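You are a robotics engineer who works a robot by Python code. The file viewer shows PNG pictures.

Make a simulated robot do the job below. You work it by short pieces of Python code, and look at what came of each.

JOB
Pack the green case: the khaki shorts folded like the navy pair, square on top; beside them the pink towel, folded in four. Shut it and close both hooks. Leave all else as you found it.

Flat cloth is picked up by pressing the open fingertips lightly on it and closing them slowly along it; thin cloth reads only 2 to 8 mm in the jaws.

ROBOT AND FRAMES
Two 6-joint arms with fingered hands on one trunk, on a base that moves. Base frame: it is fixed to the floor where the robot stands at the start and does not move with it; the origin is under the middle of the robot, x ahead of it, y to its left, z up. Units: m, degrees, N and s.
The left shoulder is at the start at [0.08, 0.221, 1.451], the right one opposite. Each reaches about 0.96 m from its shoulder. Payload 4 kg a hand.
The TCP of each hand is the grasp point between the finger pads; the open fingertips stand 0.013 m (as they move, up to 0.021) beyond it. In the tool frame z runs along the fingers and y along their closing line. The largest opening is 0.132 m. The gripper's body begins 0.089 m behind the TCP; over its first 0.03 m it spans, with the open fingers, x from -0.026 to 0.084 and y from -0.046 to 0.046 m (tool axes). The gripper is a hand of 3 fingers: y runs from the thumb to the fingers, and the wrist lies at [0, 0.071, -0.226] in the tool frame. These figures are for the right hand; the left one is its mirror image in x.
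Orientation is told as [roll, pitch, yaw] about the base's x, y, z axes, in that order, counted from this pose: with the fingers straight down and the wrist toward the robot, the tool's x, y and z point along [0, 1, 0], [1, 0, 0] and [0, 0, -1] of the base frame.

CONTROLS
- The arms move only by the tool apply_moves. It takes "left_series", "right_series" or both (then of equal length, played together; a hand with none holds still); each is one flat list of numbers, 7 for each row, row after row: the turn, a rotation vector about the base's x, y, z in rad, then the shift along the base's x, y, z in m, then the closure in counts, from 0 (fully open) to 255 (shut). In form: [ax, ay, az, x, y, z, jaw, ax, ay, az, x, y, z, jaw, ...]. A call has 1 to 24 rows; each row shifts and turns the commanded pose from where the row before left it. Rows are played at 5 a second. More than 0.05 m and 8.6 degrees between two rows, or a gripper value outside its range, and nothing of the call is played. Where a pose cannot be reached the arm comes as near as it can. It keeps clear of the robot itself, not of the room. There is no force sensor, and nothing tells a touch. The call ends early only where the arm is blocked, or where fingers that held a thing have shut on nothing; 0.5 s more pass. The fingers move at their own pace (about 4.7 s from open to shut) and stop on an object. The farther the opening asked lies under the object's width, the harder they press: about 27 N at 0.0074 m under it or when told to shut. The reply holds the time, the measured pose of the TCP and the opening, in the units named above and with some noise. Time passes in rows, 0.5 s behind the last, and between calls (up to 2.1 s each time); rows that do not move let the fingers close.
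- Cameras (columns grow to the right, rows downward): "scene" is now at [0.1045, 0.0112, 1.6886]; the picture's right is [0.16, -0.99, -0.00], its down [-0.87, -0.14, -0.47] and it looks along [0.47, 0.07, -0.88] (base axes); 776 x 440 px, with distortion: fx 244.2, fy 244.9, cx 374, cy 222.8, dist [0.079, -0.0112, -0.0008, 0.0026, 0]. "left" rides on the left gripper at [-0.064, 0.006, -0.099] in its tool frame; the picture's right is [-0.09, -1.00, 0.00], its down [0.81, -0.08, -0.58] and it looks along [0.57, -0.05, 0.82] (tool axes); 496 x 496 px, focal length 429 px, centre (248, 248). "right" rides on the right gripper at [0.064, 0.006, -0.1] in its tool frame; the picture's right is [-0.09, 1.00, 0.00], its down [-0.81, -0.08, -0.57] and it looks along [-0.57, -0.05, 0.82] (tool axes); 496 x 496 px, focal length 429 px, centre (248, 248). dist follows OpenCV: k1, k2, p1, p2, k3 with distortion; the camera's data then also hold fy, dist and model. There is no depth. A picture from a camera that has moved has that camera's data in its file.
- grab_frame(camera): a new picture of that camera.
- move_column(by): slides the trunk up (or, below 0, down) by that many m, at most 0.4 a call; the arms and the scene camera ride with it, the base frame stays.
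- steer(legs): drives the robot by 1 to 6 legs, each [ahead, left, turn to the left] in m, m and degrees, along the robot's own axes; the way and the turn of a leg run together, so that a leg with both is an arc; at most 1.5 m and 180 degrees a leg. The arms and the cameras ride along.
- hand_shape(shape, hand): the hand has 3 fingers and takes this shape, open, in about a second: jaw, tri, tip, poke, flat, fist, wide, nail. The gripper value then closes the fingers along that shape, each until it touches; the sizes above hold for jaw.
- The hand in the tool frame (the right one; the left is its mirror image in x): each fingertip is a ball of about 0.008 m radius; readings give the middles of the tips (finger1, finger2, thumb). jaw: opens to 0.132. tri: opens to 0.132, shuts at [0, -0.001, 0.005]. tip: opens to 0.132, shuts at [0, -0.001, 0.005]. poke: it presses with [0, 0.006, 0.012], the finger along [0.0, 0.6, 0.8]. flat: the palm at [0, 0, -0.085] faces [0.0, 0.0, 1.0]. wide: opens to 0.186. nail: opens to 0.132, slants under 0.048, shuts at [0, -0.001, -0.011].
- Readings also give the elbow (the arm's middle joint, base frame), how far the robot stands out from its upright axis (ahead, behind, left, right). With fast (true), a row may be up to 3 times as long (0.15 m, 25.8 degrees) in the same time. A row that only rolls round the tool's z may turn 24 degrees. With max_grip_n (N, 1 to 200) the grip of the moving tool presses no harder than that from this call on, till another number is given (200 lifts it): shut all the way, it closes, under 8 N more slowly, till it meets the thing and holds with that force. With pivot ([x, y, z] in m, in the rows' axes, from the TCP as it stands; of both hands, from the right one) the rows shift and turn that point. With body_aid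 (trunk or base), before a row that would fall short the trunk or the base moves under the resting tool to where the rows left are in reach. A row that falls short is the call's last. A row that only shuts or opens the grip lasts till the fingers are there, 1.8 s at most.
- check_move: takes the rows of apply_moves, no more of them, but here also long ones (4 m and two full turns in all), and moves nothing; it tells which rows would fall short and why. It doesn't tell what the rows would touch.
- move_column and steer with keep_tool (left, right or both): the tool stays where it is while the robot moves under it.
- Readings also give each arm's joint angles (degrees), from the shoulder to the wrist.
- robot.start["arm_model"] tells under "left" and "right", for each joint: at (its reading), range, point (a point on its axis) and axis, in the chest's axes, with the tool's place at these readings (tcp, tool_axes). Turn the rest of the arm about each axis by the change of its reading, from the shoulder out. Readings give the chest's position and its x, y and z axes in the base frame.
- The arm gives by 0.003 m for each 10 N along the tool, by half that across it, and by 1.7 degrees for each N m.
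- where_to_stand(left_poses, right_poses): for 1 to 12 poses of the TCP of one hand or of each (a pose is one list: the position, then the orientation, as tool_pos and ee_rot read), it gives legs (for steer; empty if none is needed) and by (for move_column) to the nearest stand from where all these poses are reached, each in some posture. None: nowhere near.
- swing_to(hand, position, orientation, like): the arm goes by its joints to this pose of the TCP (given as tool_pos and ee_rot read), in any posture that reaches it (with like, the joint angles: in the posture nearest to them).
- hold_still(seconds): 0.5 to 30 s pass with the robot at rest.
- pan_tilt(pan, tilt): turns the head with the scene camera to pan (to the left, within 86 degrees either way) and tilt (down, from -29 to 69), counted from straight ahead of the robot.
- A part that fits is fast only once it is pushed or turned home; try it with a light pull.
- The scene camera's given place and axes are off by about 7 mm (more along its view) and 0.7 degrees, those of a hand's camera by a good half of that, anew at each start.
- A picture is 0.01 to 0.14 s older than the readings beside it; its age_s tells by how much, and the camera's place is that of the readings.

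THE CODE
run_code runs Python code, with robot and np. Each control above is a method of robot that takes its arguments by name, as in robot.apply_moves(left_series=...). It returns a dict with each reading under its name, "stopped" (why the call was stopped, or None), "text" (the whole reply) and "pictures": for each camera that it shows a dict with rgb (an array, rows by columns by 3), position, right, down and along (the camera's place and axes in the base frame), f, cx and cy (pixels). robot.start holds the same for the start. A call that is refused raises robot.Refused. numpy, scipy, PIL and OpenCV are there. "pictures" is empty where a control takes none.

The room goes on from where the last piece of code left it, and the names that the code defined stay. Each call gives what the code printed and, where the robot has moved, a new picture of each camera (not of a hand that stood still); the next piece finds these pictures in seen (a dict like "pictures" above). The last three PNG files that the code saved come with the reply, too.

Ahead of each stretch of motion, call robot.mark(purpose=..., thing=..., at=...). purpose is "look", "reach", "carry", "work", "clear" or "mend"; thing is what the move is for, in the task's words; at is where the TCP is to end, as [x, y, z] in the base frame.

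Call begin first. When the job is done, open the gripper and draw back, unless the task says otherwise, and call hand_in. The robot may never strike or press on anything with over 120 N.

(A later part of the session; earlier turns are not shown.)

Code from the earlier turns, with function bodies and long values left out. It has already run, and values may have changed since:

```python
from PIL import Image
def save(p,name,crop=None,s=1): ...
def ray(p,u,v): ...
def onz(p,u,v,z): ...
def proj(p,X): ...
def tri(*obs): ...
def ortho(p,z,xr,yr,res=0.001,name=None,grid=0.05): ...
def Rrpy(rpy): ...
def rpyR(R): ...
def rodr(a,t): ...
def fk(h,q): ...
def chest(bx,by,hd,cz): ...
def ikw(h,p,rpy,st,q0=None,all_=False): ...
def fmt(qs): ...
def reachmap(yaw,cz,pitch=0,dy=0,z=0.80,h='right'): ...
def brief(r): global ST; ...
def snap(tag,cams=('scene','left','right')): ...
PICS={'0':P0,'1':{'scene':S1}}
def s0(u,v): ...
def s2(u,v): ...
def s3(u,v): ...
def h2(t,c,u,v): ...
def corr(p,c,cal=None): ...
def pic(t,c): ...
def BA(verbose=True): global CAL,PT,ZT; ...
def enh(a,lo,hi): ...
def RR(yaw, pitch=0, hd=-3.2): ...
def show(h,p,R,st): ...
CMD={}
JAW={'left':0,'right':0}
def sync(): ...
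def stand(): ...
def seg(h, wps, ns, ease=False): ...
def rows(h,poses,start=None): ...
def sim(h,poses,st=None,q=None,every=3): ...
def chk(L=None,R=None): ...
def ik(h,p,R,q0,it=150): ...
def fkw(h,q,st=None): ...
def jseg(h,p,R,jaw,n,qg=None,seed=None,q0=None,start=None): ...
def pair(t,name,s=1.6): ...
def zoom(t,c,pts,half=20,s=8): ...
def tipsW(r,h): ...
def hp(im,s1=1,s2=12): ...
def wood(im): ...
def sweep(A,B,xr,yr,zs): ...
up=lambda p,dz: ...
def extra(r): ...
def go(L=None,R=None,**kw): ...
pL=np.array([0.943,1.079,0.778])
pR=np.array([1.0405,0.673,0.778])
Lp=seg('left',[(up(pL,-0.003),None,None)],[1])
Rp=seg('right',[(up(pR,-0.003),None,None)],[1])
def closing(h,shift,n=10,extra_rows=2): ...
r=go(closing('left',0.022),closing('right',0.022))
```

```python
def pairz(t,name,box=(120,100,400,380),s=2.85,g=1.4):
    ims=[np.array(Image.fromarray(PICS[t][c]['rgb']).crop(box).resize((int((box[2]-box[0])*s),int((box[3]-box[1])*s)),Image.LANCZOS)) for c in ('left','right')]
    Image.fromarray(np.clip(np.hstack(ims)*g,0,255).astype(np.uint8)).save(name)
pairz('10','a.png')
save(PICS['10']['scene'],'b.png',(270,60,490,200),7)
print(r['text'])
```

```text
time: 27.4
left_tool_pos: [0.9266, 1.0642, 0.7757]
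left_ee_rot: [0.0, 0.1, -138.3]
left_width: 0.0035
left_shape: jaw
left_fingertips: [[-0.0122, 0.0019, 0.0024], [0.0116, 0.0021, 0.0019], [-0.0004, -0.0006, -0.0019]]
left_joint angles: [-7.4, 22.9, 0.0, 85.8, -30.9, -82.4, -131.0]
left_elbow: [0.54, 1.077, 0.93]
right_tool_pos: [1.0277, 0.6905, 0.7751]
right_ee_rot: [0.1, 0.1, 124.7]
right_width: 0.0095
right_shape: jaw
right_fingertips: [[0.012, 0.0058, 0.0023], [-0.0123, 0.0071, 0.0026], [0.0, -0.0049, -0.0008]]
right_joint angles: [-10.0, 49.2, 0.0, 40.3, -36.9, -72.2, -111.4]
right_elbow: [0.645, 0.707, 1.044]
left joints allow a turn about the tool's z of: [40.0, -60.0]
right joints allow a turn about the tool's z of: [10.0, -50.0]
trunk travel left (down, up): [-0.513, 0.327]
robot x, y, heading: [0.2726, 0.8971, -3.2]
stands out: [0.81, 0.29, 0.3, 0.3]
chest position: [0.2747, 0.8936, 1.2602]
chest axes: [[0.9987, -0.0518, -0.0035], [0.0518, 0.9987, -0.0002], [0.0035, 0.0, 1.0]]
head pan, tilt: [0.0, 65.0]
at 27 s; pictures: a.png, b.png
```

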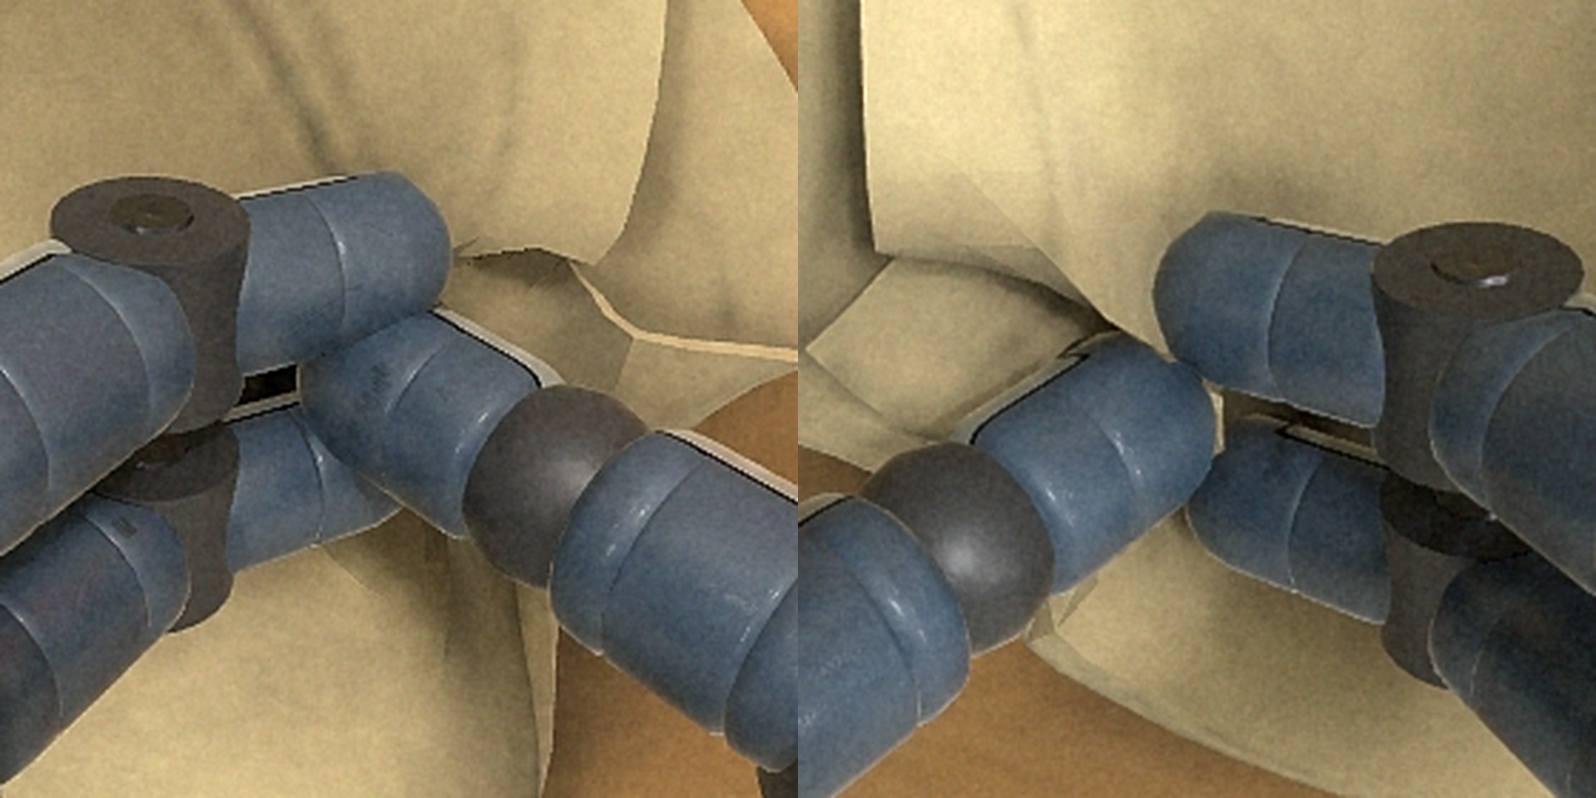

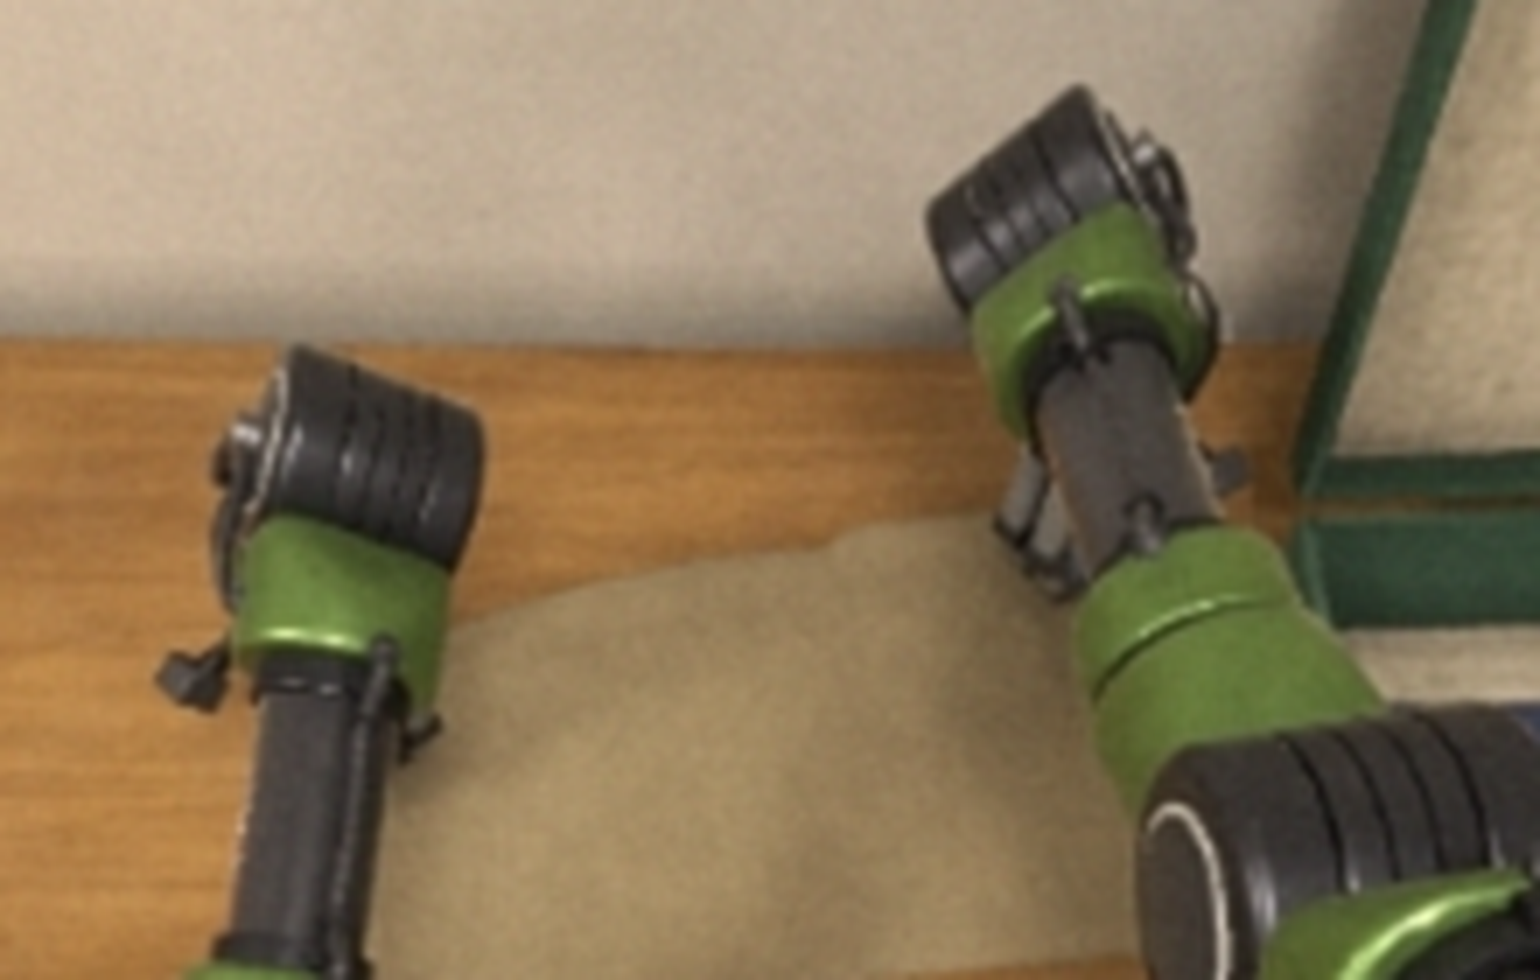

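```python
HD=-3.2
EX=np.array([np.cos(np.radians(HD)),np.sin(np.radians(HD)),0]);EY=np.array([-EX[1],EX[0],0])
A=np.array([0.774,0.885,0.0])
def W(u,v,z): return A+EX*u+EY*v+[0,0,z]
def UV(p): d=np.array(p)-A;return np.array([d@EX,d@EY,p[2]])
uL,vL,_=UV(CMD['left'][0]);uR,vR,_=UV(CMD['right'][0]);print(uL,vL,uR,vR)
Z0=0.777
Lp=seg('left',[(W(uL-0.018,vL,Z0+0.045),RR(-138),None)],[4])
Rp=seg('right',[(W(uR-0.035,vR,Z0+0.07),RR(131),None)],[4])
robot.mark(purpose='work',thing='khaki shorts',at=list(W(-uR,vR,0.79)))
r=go(Lp,Rp);d=snap('11')
```

```text
0.14232366448312717 0.1876021916924974 0.26437407025588405 -0.17945677434655385
!! ['stopped in row 4 (left hand): the held thing left the tool; the commanded pose is now the measured one']
t 28.8 stopped stopped in row 4 (left hand): the held thing left the tool; the commanded pose is now the measured one base [0.2726, 0.8971, -3.2] chest [0.2744, 0.8936, 1.2602]
  left [0.9082, 1.0655, 0.8222] [0.0, 0.1, -141.2] w 0.0 q [-7.4, 21.8, 0.0, 95.5, -29.1, -88.5, -137.7]
  right [0.9928, 0.6929, 0.8471] [0.0, -0.2, 128.0] w 0.0095 q [-10.4, 41.3, 0.0, 67.1, -33.6, -86.0, -124.9]
at 29 s; pictures: scene, right, left
```

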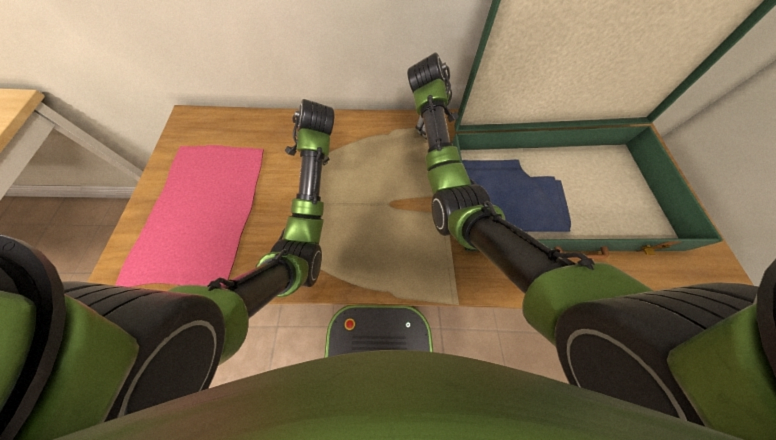

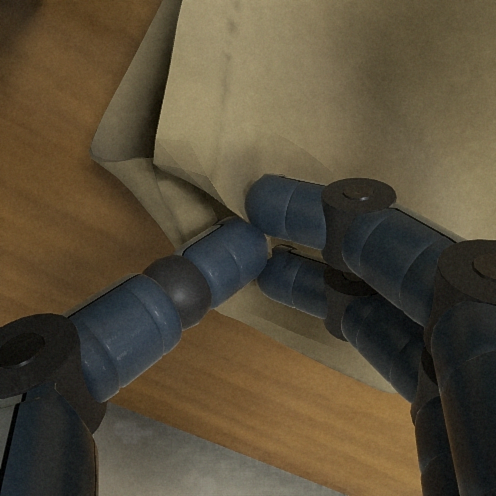

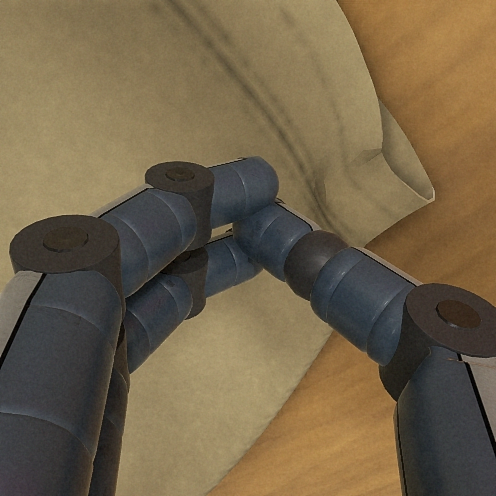

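```python
pair('11','a.png')
a=ortho(pic('11','left'),0.77,(0.82,1.08),(0.93,1.19),0.0004,None,0.02)
b=ortho(pic('5','left'),0.77,(0.82,1.08),(0.93,1.19),0.0004,None,0.02)
Image.fromarray(np.hstack([a,b])).save('b.png')
```

```text
at 29 s; pictures: a.png, b.png
```

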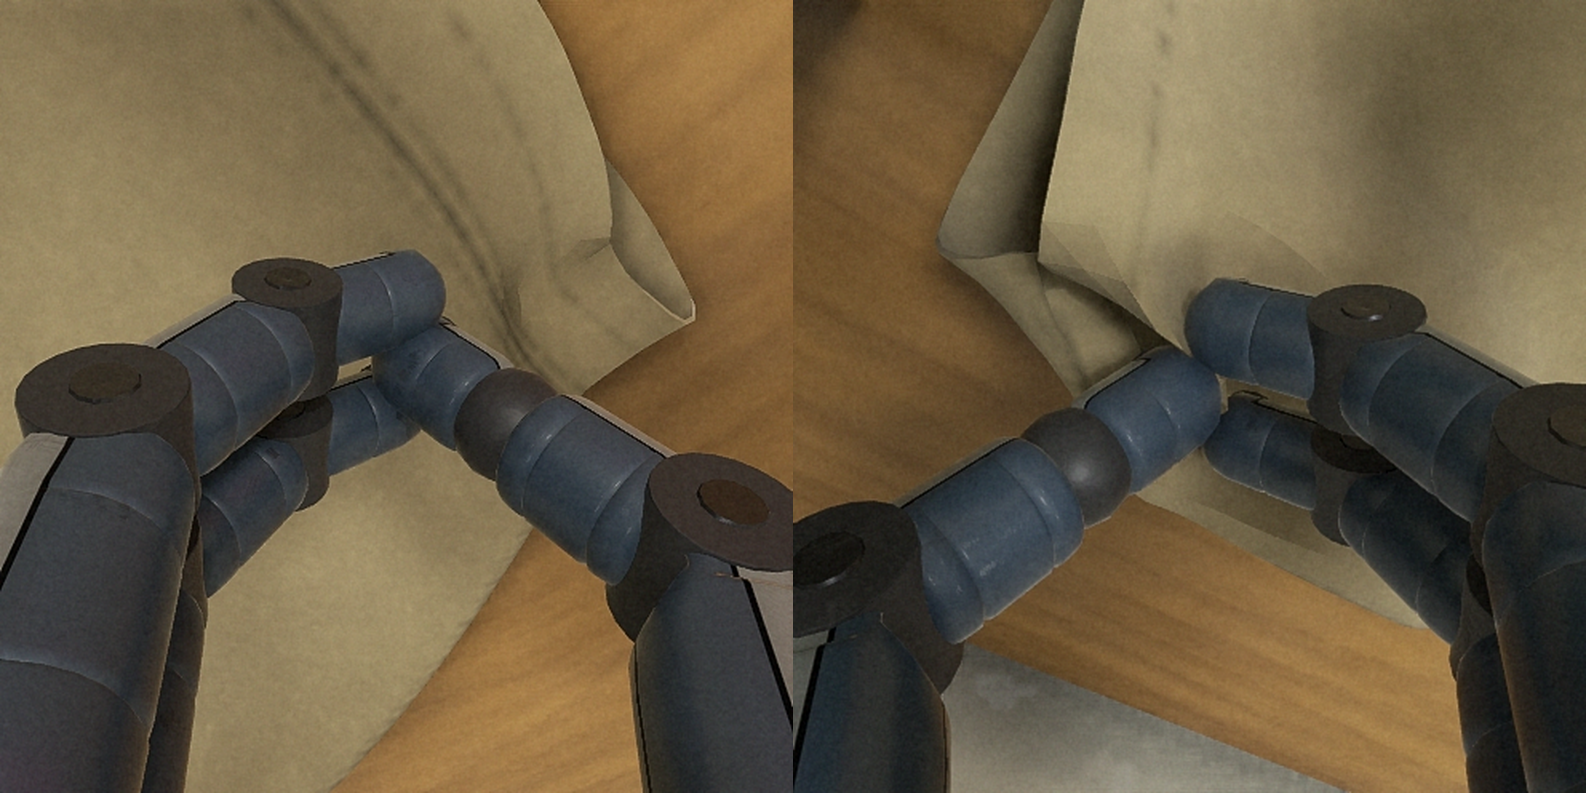

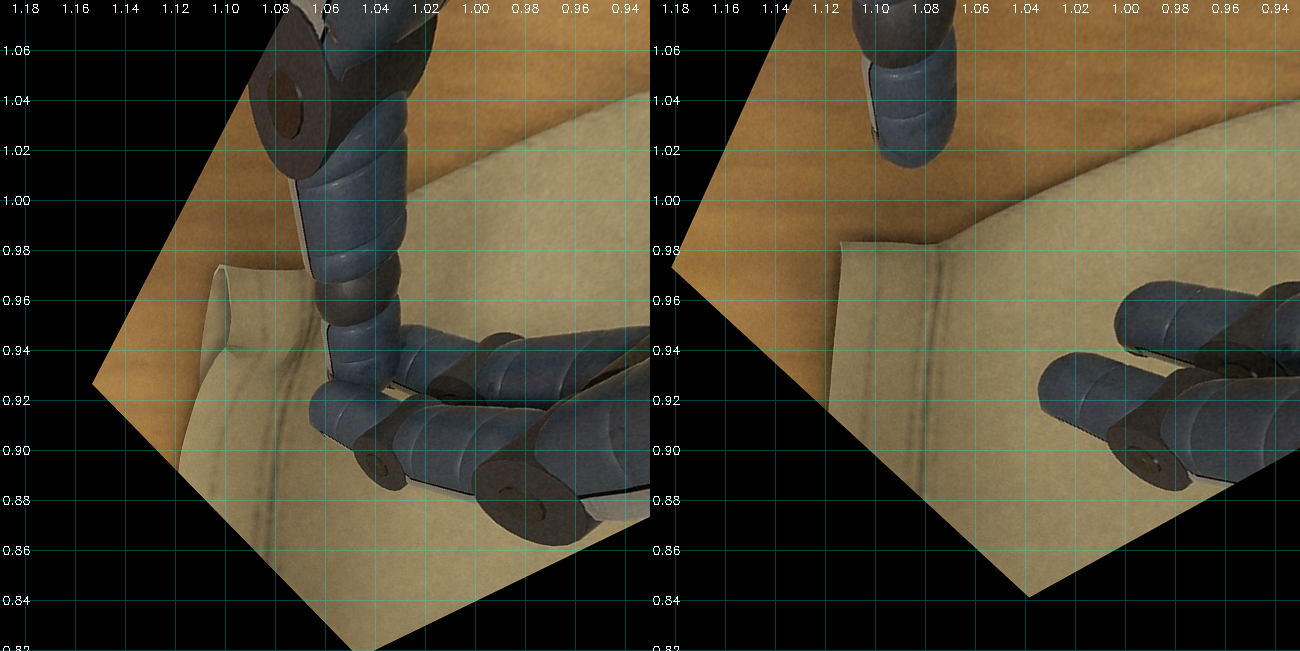

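```python
def cnt(w): return int(round(255*(1-w/0.1319)))
JAW['left']=255
pL=np.array([0.950,1.074,0.774])
Lp=seg('left',[(up(pL,0.035),RR(-160),(cnt(0.064),)),(up(pL,0.008),None,None),(pL,None,None)],[9,3,3])
sim('left',Lp,every=7)
robot.mark(purpose='mend',thing='khaki shorts',at=list(pL))
r=go(Lp,None);d=snap('12')
```

```text
l 0 [0.913 1.066 0.821] [  -7   22   96  -28  -88 -140]  elb [0.54 1.08 0.92] wr [0.86 1.02 1.05]
l 7 [0.945 1.073 0.81 ] [  -4   24   90  -17  -78 -156]  elb [0.55 1.09 0.93] wr [0.88 1.05 1.04]
l 14 [0.95  1.074 0.774] [  -3   23   86  -16  -72 -157]  elb [0.55 1.09 0.93] wr [0.88 1.05 1.  ]
t 32.2 stopped None base [0.2726, 0.8971, -3.2] chest [0.2741, 0.8937, 1.2603]
  left [0.95, 1.0738, 0.7759] [-0.2, 0.0, -163.2] w 0.0648 q [-3.4, 23.5, 0.0, 84.8, -15.6, -71.3, -156.9]
  right [0.9925, 0.6929, 0.8473] [0.1, -0.2, 128.0] w 0.0095 q [-10.4, 41.3, 0.0, 67.0, -33.5, -86.0, -124.9]
  err left [ 0.  -0.2  1.9] mm [ 0.2  0.1 -0. ] tips [[-0.0115, 0.0404, 0.0059], [0.0119, 0.0393, 0.0052], [0.0004, -0.0416, 0.0036]]
at 32 s; pictures: scene, left
```

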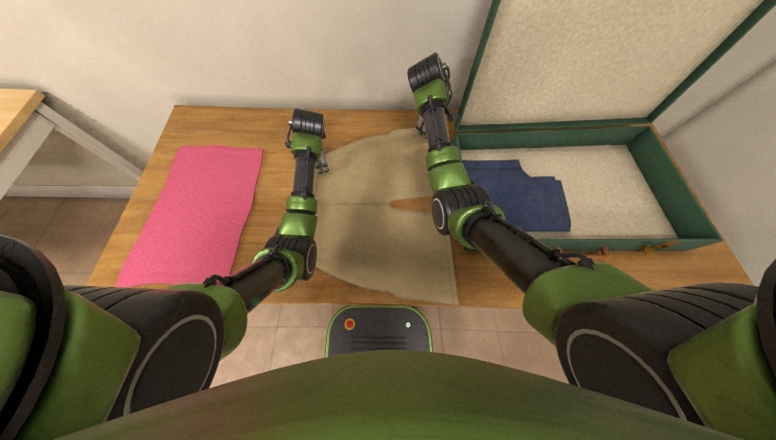

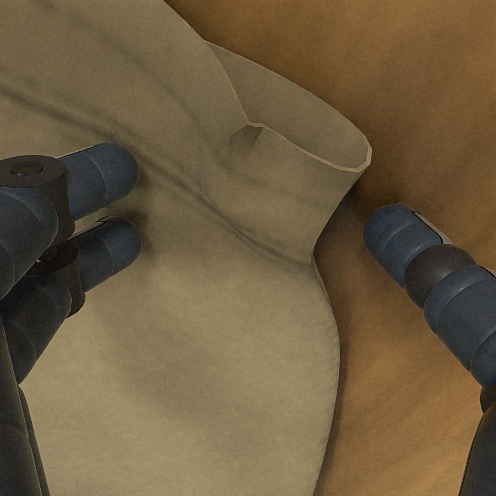

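```python
robot.mark(purpose='work',thing='khaki shorts',at=list(CMD['left'][0]+CMD['left'][1][:,1]*0.026))
r=go(closing('left',0.026,13,2),None);d=snap('13')
```

```text
t 35.3 stopped None base [0.2726, 0.8971, -3.2] chest [0.2745, 0.8937, 1.2602]
  left [0.9252, 1.0663, 0.7737] [-0.2, 0.1, -163.2] w 0.0143 q [-4.5, 19.7, 0.0, 90.2, -16.2, -73.0, -156.2]
  right [0.9928, 0.6928, 0.8471] [0.1, -0.2, 128.0] w 0.0095 q [-10.4, 41.3, 0.0, 67.0, -33.5, -86.0, -124.9]
  err left [ 0.1 -0.2 -0.3] mm [ 0.2 -0.   0. ] tips [[-0.012, 0.0087, 0.0013], [0.0124, 0.0094, 0.0019], [0.0003, -0.007, 0.0]]
at 35 s; pictures: scene, left
```

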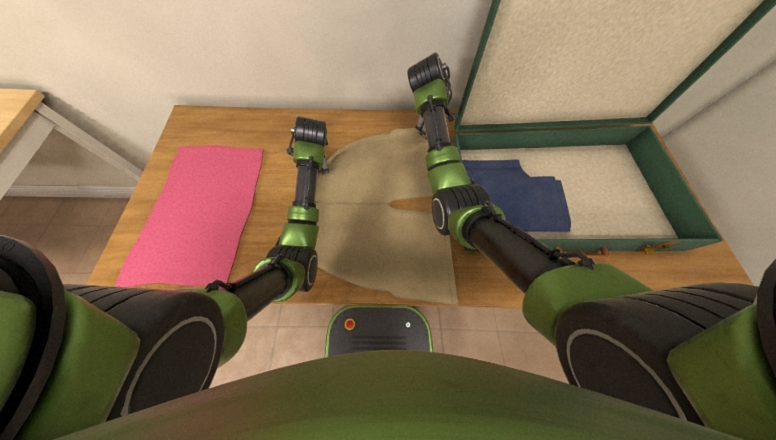

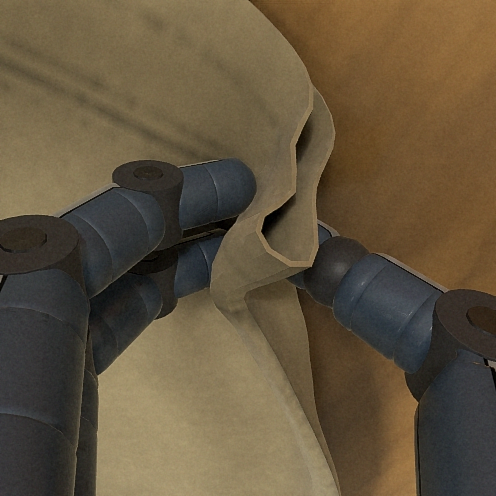

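```python
uL,vL,_=UV(CMD['left'][0]);print(uL,vL)
Lp=seg('left',[(W(0.125,vL,Z0+0.06),RR(-160),None),(W(0.085,vL,Z0+0.118),RR(-160,-8),None)],[5,6])
Rp=seg('right',[(W(0.17,vR,Z0+0.16),RR(140),None),(W(0.085,vR,Z0+0.235),RR(152,-8),None)],[5,6])
sim('left',Lp,every=5);sim('right',Rp,every=5)
robot.mark(purpose='work',thing='khaki shorts',at=list(W(-0.278,vR,0.795)))
r=go(Lp,Rp);d=snap('14')
```

```text
0.14074330191188703 0.18963736558272393
l 0 [0.922 1.067 0.787] [  -5   19   93  -16  -76 -157]  elb [0.53 1.09 0.92] wr [0.85 1.05 1.01]
l 5 [0.903 1.068 0.847] [  -5   19  104  -16  -85 -159]  elb [0.53 1.09 0.92] wr [0.83 1.05 1.07]
l 10 [0.869 1.07  0.895] [  -6   15  118  -17  -88 -160]  elb [0.5  1.09 0.9 ] wr [0.77 1.05 1.11]
r 0 [0.981 0.694 0.865] [ -10   40   73  -33  -89 -129]  elb [0.61 0.71 0.99] wr [0.94 0.75 1.09]
r 5 [0.92  0.697 0.95 ] [ -11   35   98  -30 -101 -145]  elb [0.59 0.71 0.97] wr [0.86 0.74 1.17]
r 10 [0.849 0.701 1.012] [ -12   29  121  -27 -107 -157]  elb [0.56 0.71 0.95] wr [0.76 0.74 1.23]
t 38.1 stopped None base [0.2726, 0.8971, -3.2] chest [0.2737, 0.8937, 1.2602]
  left [0.8693, 1.0692, 0.8944] [2.7, 7.4, -163.0] w 0.0115 q [-5.4, 14.9, 0.0, 117.5, -16.5, -87.2, -159.9]
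  right [0.8488, 0.7016, 1.0121] [-3.9, 7.1, 148.7] w 0.0091 q [-12.6, 29.2, 0.0, 120.6, -27.5, -106.8, -156.3]
  err left [-0.2 -0.4 -0.6] mm [0.  0.1 0. ] tips [[-0.0111, 0.0091, 0.0026], [0.0124, 0.0094, 0.0019], [0.0003, -0.007, 0.0]]
  err right [-0.   0.5  0.1] mm [ 0.1 -0.1  0.1] tips [[0.012, 0.0058, 0.0023], [-0.0123, 0.0071, 0.0026], [-0.0002, -0.0055, -0.0008]]
at 39 s; pictures: scene, right, left
```

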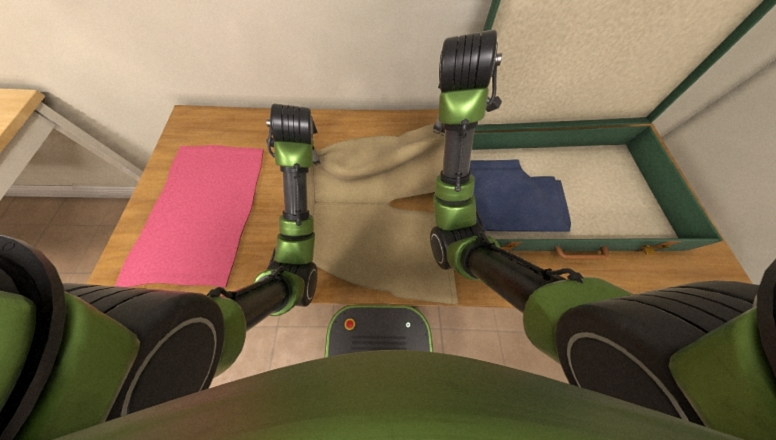

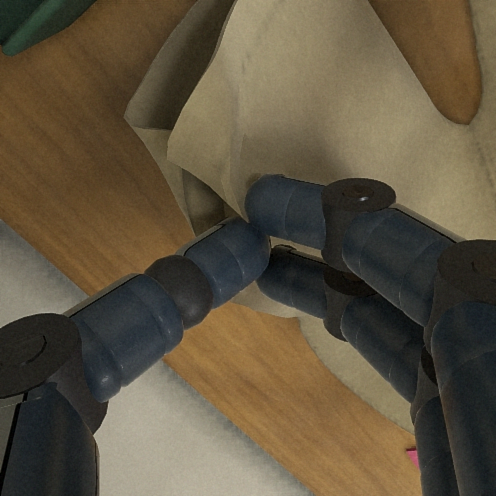

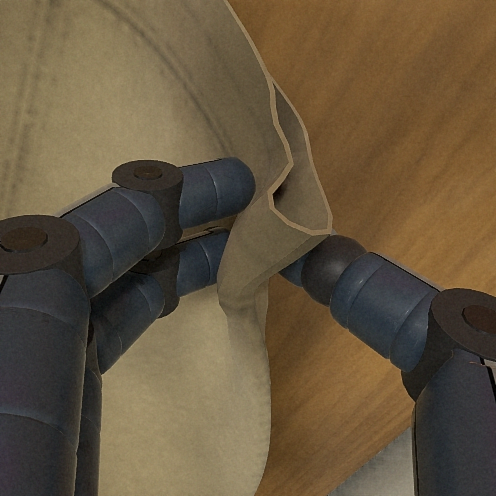

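```python
save(PICS['14']['scene'],'a.png',(260,90,520,320),5)
print(onz(pic('14','right'),460,122,0.766),PT['crotch'])
```

```text
[0.777 0.829 0.766] [0.77  0.836 0.766]
at 39 s; pictures: a.png
```

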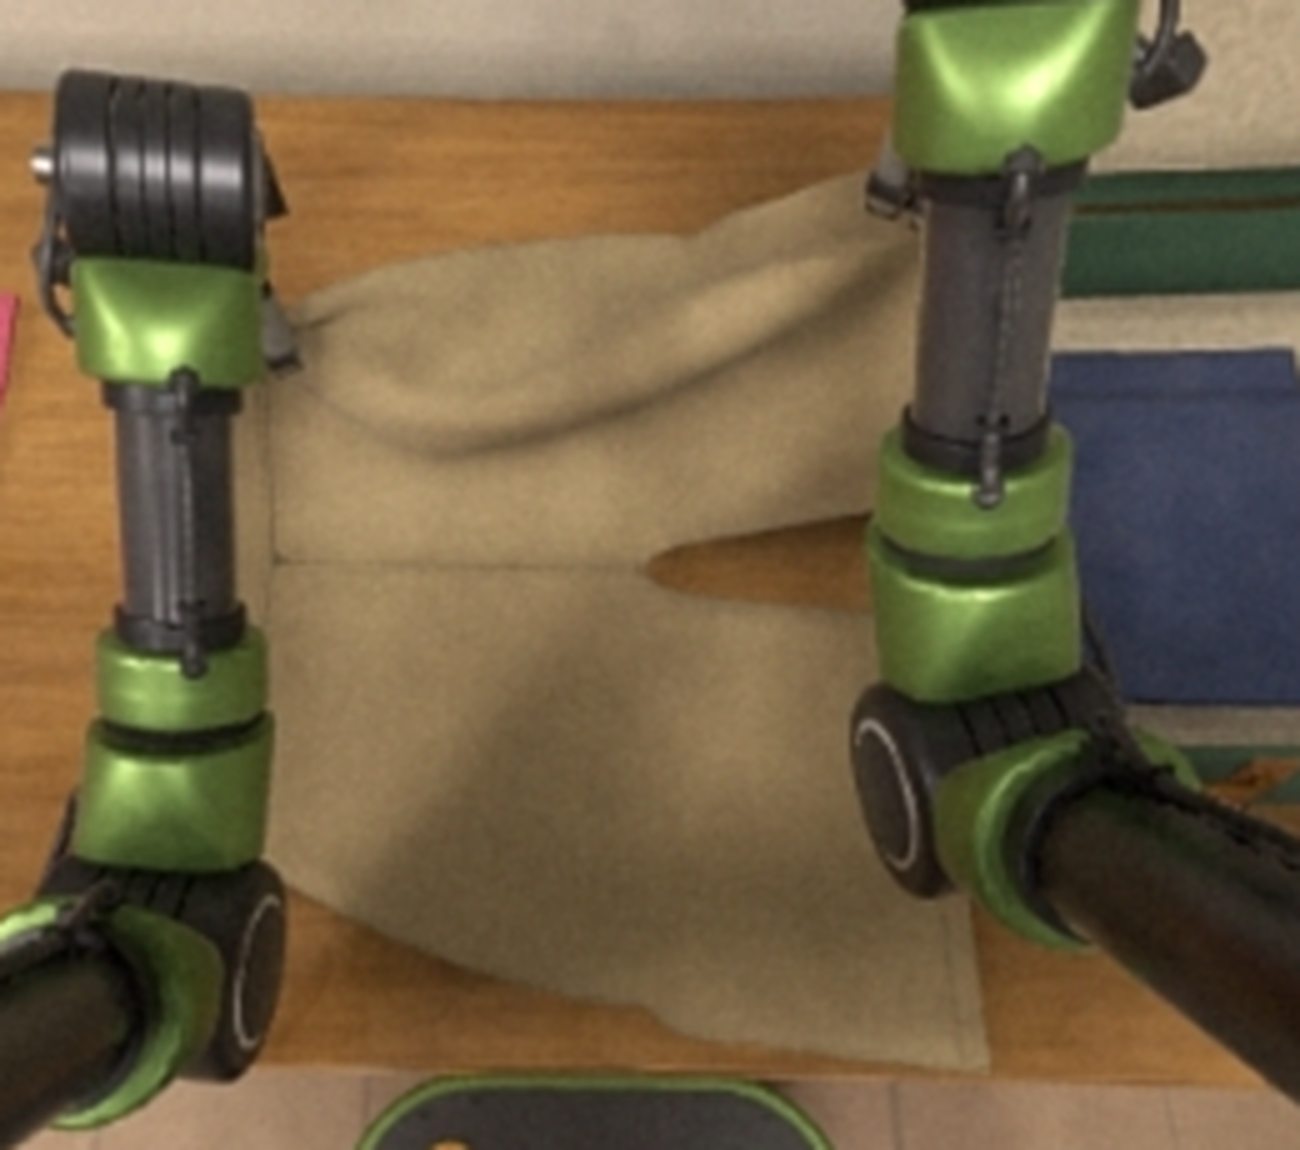

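```python
robot.mark(purpose='work',thing='khaki shorts',at=list(W(-0.105,vR,1.012)))
r=robot.steer(legs=[[-0.19,0,0]]);brief(r);print(extra(r));sync();d=snap('15')
print(UV(CMD['left'][0]),UV(CMD['right'][0]))
Lp=seg('left',[(W(-0.135,vL,Z0+0.075),RR(-160,-30),None),(W(-0.155,vL,Z0+0.028),RR(-160,-48),None)],[5,5])
Rp=seg('right',[(W(-0.205,vR,Z0+0.14),RR(158,-30),None),(W(-0.275,vR,Z0+0.03),RR(160,-48),None)],[5,5])
sim('left',Lp,every=2);sim('right',Rp,every=2);chk(Lp,Rp)
save(d['scene'],'a.png',(260,60,520,290),5)
```

```text
t 41.0 stopped None base [0.075, 0.8997, -3.0] chest [0.085, 0.9035, 1.2602]
  left [0.6803, 1.0782, 0.8942] [2.6, 7.3, -163.1] w 0.0115 q [-5.4, 14.9, 0.0, 117.5, -16.5, -87.3, -159.9]
  right [0.6599, 0.7102, 1.0116] [-3.8, 7.0, 148.7] w 0.0091 q [-12.6, 29.3, 0.0, 120.5, -27.4, -106.8, -156.4]
[]
[-0.104  0.188  0.894] [-0.104 -0.181  1.012]
l 0 [0.674 1.079 0.886] [  -5   11  120  -17  -82 -159]  elb [0.28 1.1  0.9 ] wr [0.56 1.06 1.09]
l 2 [0.662 1.08  0.869] [  -5    2  124  -18  -69 -155]  elb [0.22 1.11 0.88] wr [0.52 1.06 1.06]
l 4 [0.65  1.082 0.852] [  -6   -6  126  -22  -54 -148]  elb [0.17 1.12 0.88] wr [0.48 1.07 1.01]
l 6 [0.642 1.082 0.833] [  -6  -13  124  -30  -40 -139]  elb [0.12 1.12 0.88] wr [0.45 1.07 0.97]
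l 8 [0.634 1.083 0.814] [  -7  -18  121  -45  -28 -122]  elb [0.09 1.13 0.89] wr [0.43 1.07 0.93]
l 9 [0.63  1.083 0.805] [  -7  -20  119  -59  -23 -107]  elb [0.08 1.13 0.89] wr [0.42 1.07 0.91]
r 0 [0.64  0.712 0.993] [ -14   23  126  -28 -102 -155]  elb [0.33 0.71 0.93] wr [0.53 0.75 1.2 ]
r 2 [0.6   0.714 0.955] [ -17    8  136  -30  -89 -150]  elb [0.23 0.7  0.89] wr [0.46 0.75 1.14]
r 4 [0.559 0.717 0.917] [ -21   -9  141  -35  -71 -141]  elb [0.12 0.67 0.88] wr [0.39 0.75 1.08]
r 6 [0.531 0.719 0.873] [ -25  -23  139  -48  -56 -123]  elb [0.04 0.63 0.9 ] wr [0.34 0.76 1.01]
r 8 [0.503 0.72  0.829] [-31 -32 133 -70 -48 -97]  elb [-0.    0.59  0.92] wr [0.3  0.76 0.94]
r 9 [0.489 0.721 0.807] [-35 -36 128 -83 -48 -82]  elb [-0.01  0.58  0.93] wr [0.28 0.76 0.91]
every row is in reach
left fingertips at the last pose, as now bent (base frame): [[0.625, 1.092, 0.795], [0.628, 1.068, 0.8], [0.634, 1.085, 0.81]]
right fingertips at the last pose, as now bent (base frame): [[0.484, 0.712, 0.799], [0.491, 0.735, 0.803], [0.492, 0.719, 0.811]]
at 42 s; pictures: scene, right, left, a.png
```

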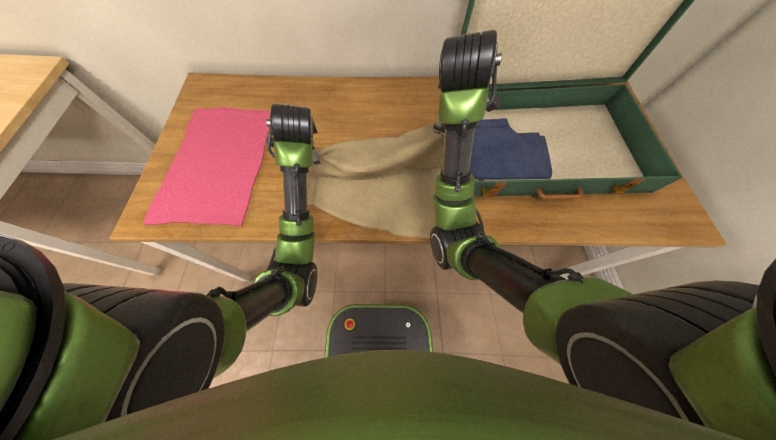

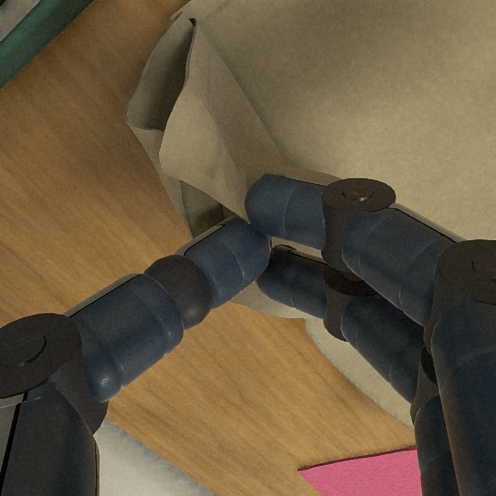

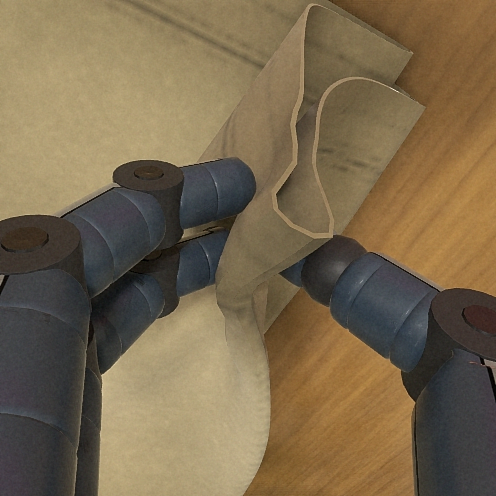

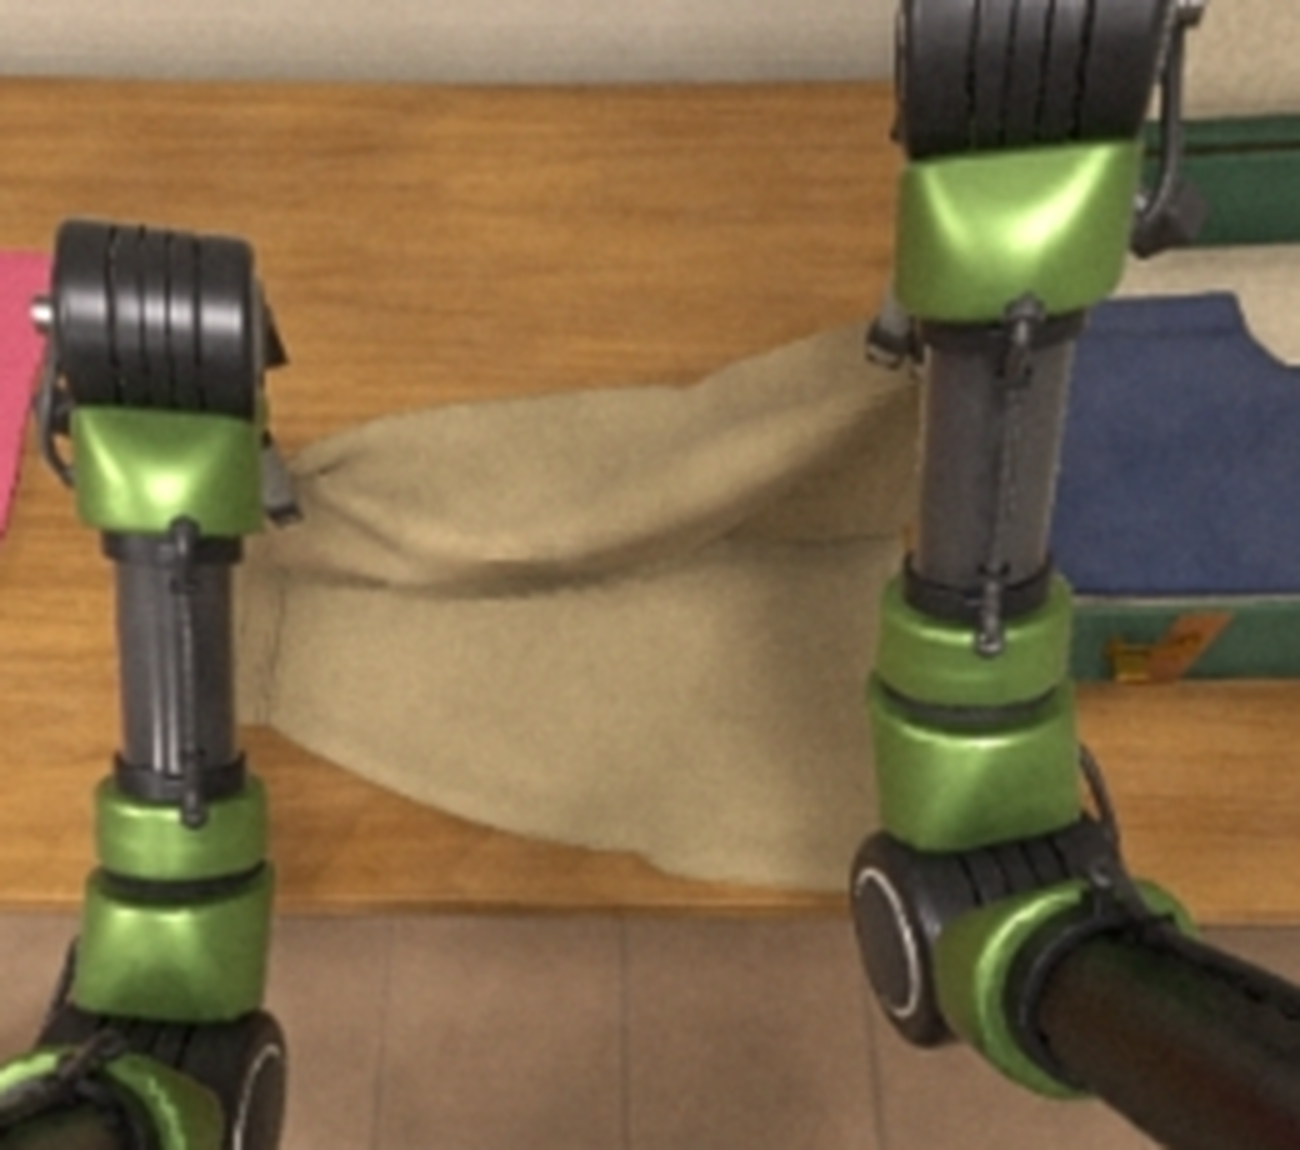

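```python
robot.mark(purpose='work',thing='khaki shorts',at=list(Rp[-1][0]))
r=go(Lp,Rp);d=snap('16')
save(d['scene'],'a.png',(260,90,520,290),5.5)
```

```text
t 45.3 stopped None base [0.0751, 0.8997, -3.0] chest [0.0815, 0.9032, 1.2602]
  left [0.6299, 1.0832, 0.8059] [20.9, 44.6, -154.7] w 0.0112 q [-8.2, -20.5, 0.0, 118.6, -61.9, -23.5, -104.2]
  right [0.4896, 0.7211, 0.8073] [-21.1, 44.4, 148.1] w 0.0091 q [-34.2, -36.4, 0.0, 128.1, -83.6, -47.3, -80.7]
  err left [0.1 0.2 0.9] mm [ 0.1 -0.3 -0.1] tips [[-0.0121, 0.0086, 0.0022], [0.0116, 0.0084, 0.0028], [-0.0004, -0.0064, -0.0003]]
  err right [ 0.2 -0.1  0.3] mm [ 0.1 -0.2  0.1] tips [[0.012, 0.0058, 0.0023], [-0.0121, 0.006, 0.0034], [-0.0002, -0.0055, -0.0008]]
at 45 s; pictures: scene, right, left, a.png
```

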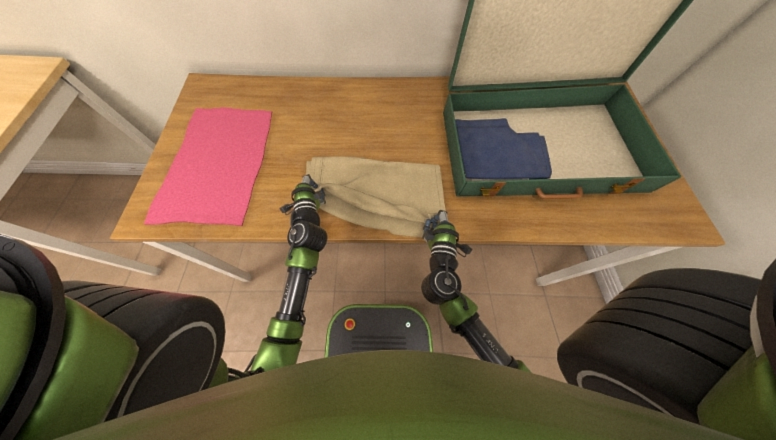

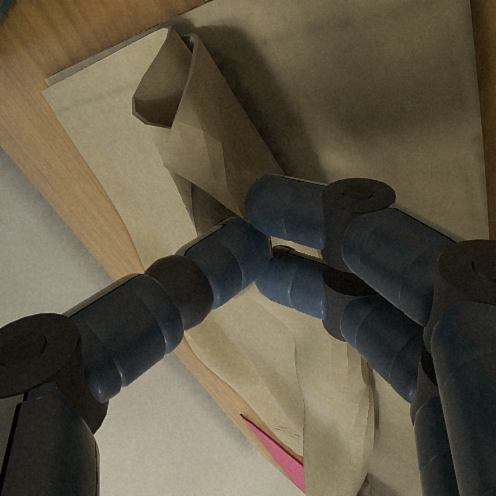

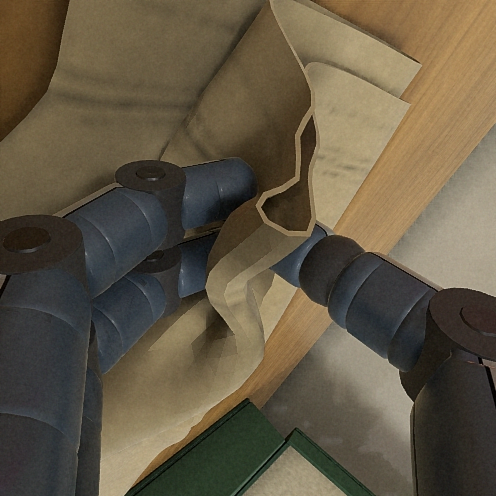

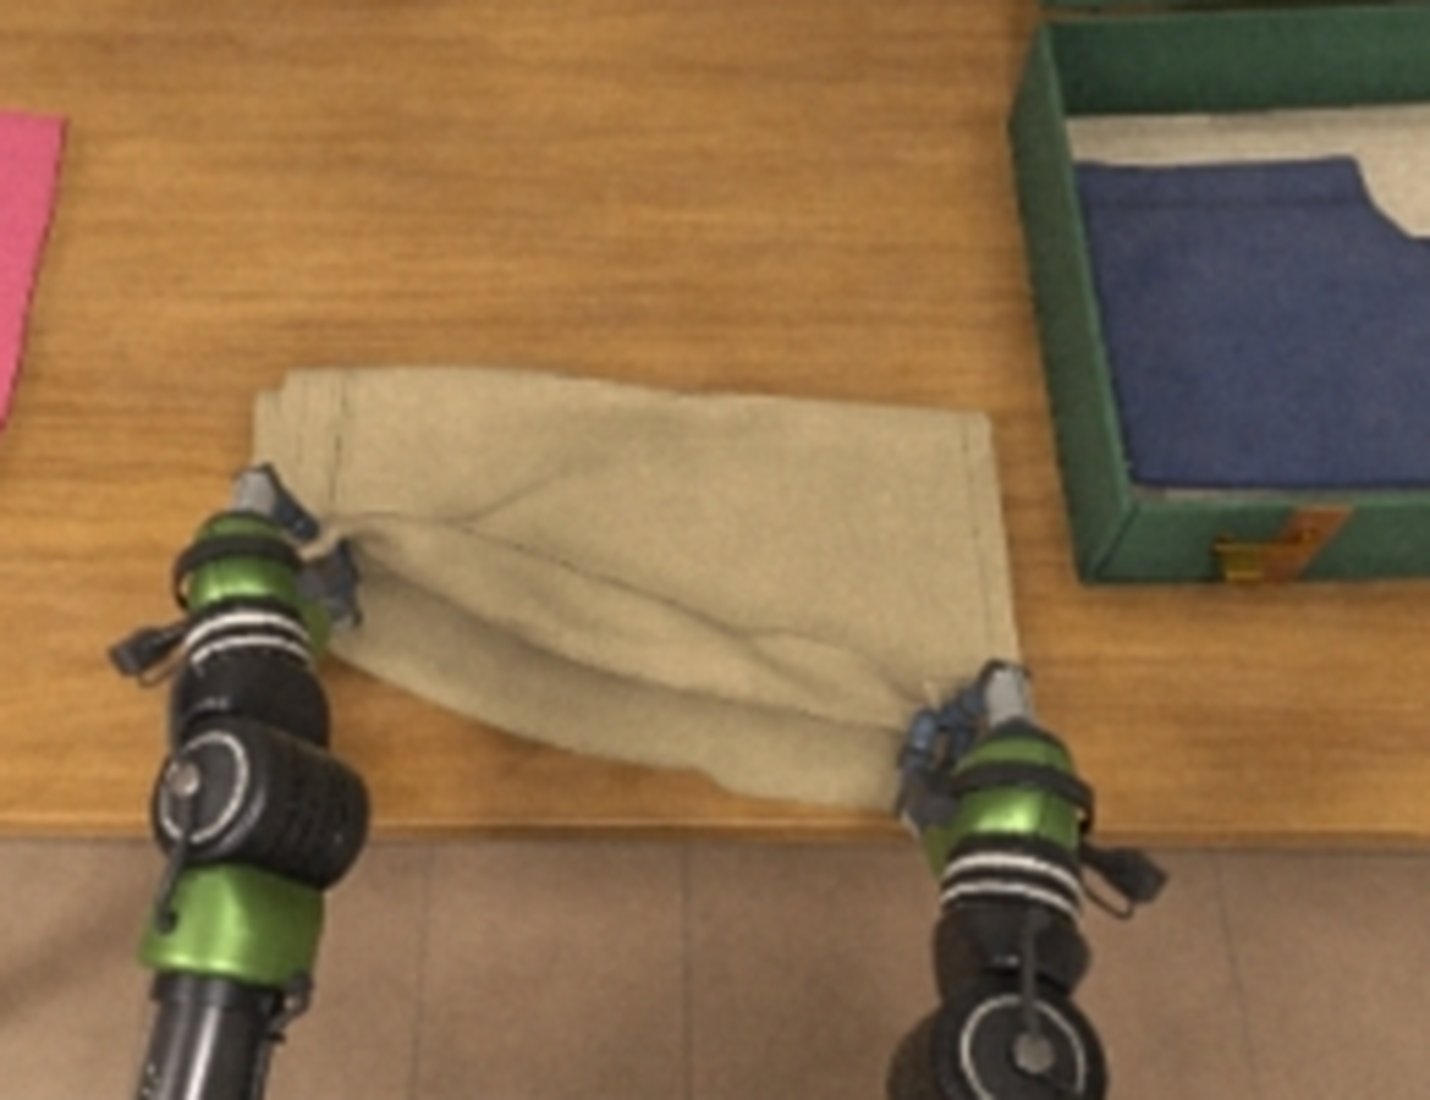

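```python
ortho(pic('16','scene'),0.772,(0.38,0.9),(0.5,1.25),0.0005,'a.png',0.05)
pair('16','b.png')
```

```text
at 45 s; pictures: a.png, b.png
```

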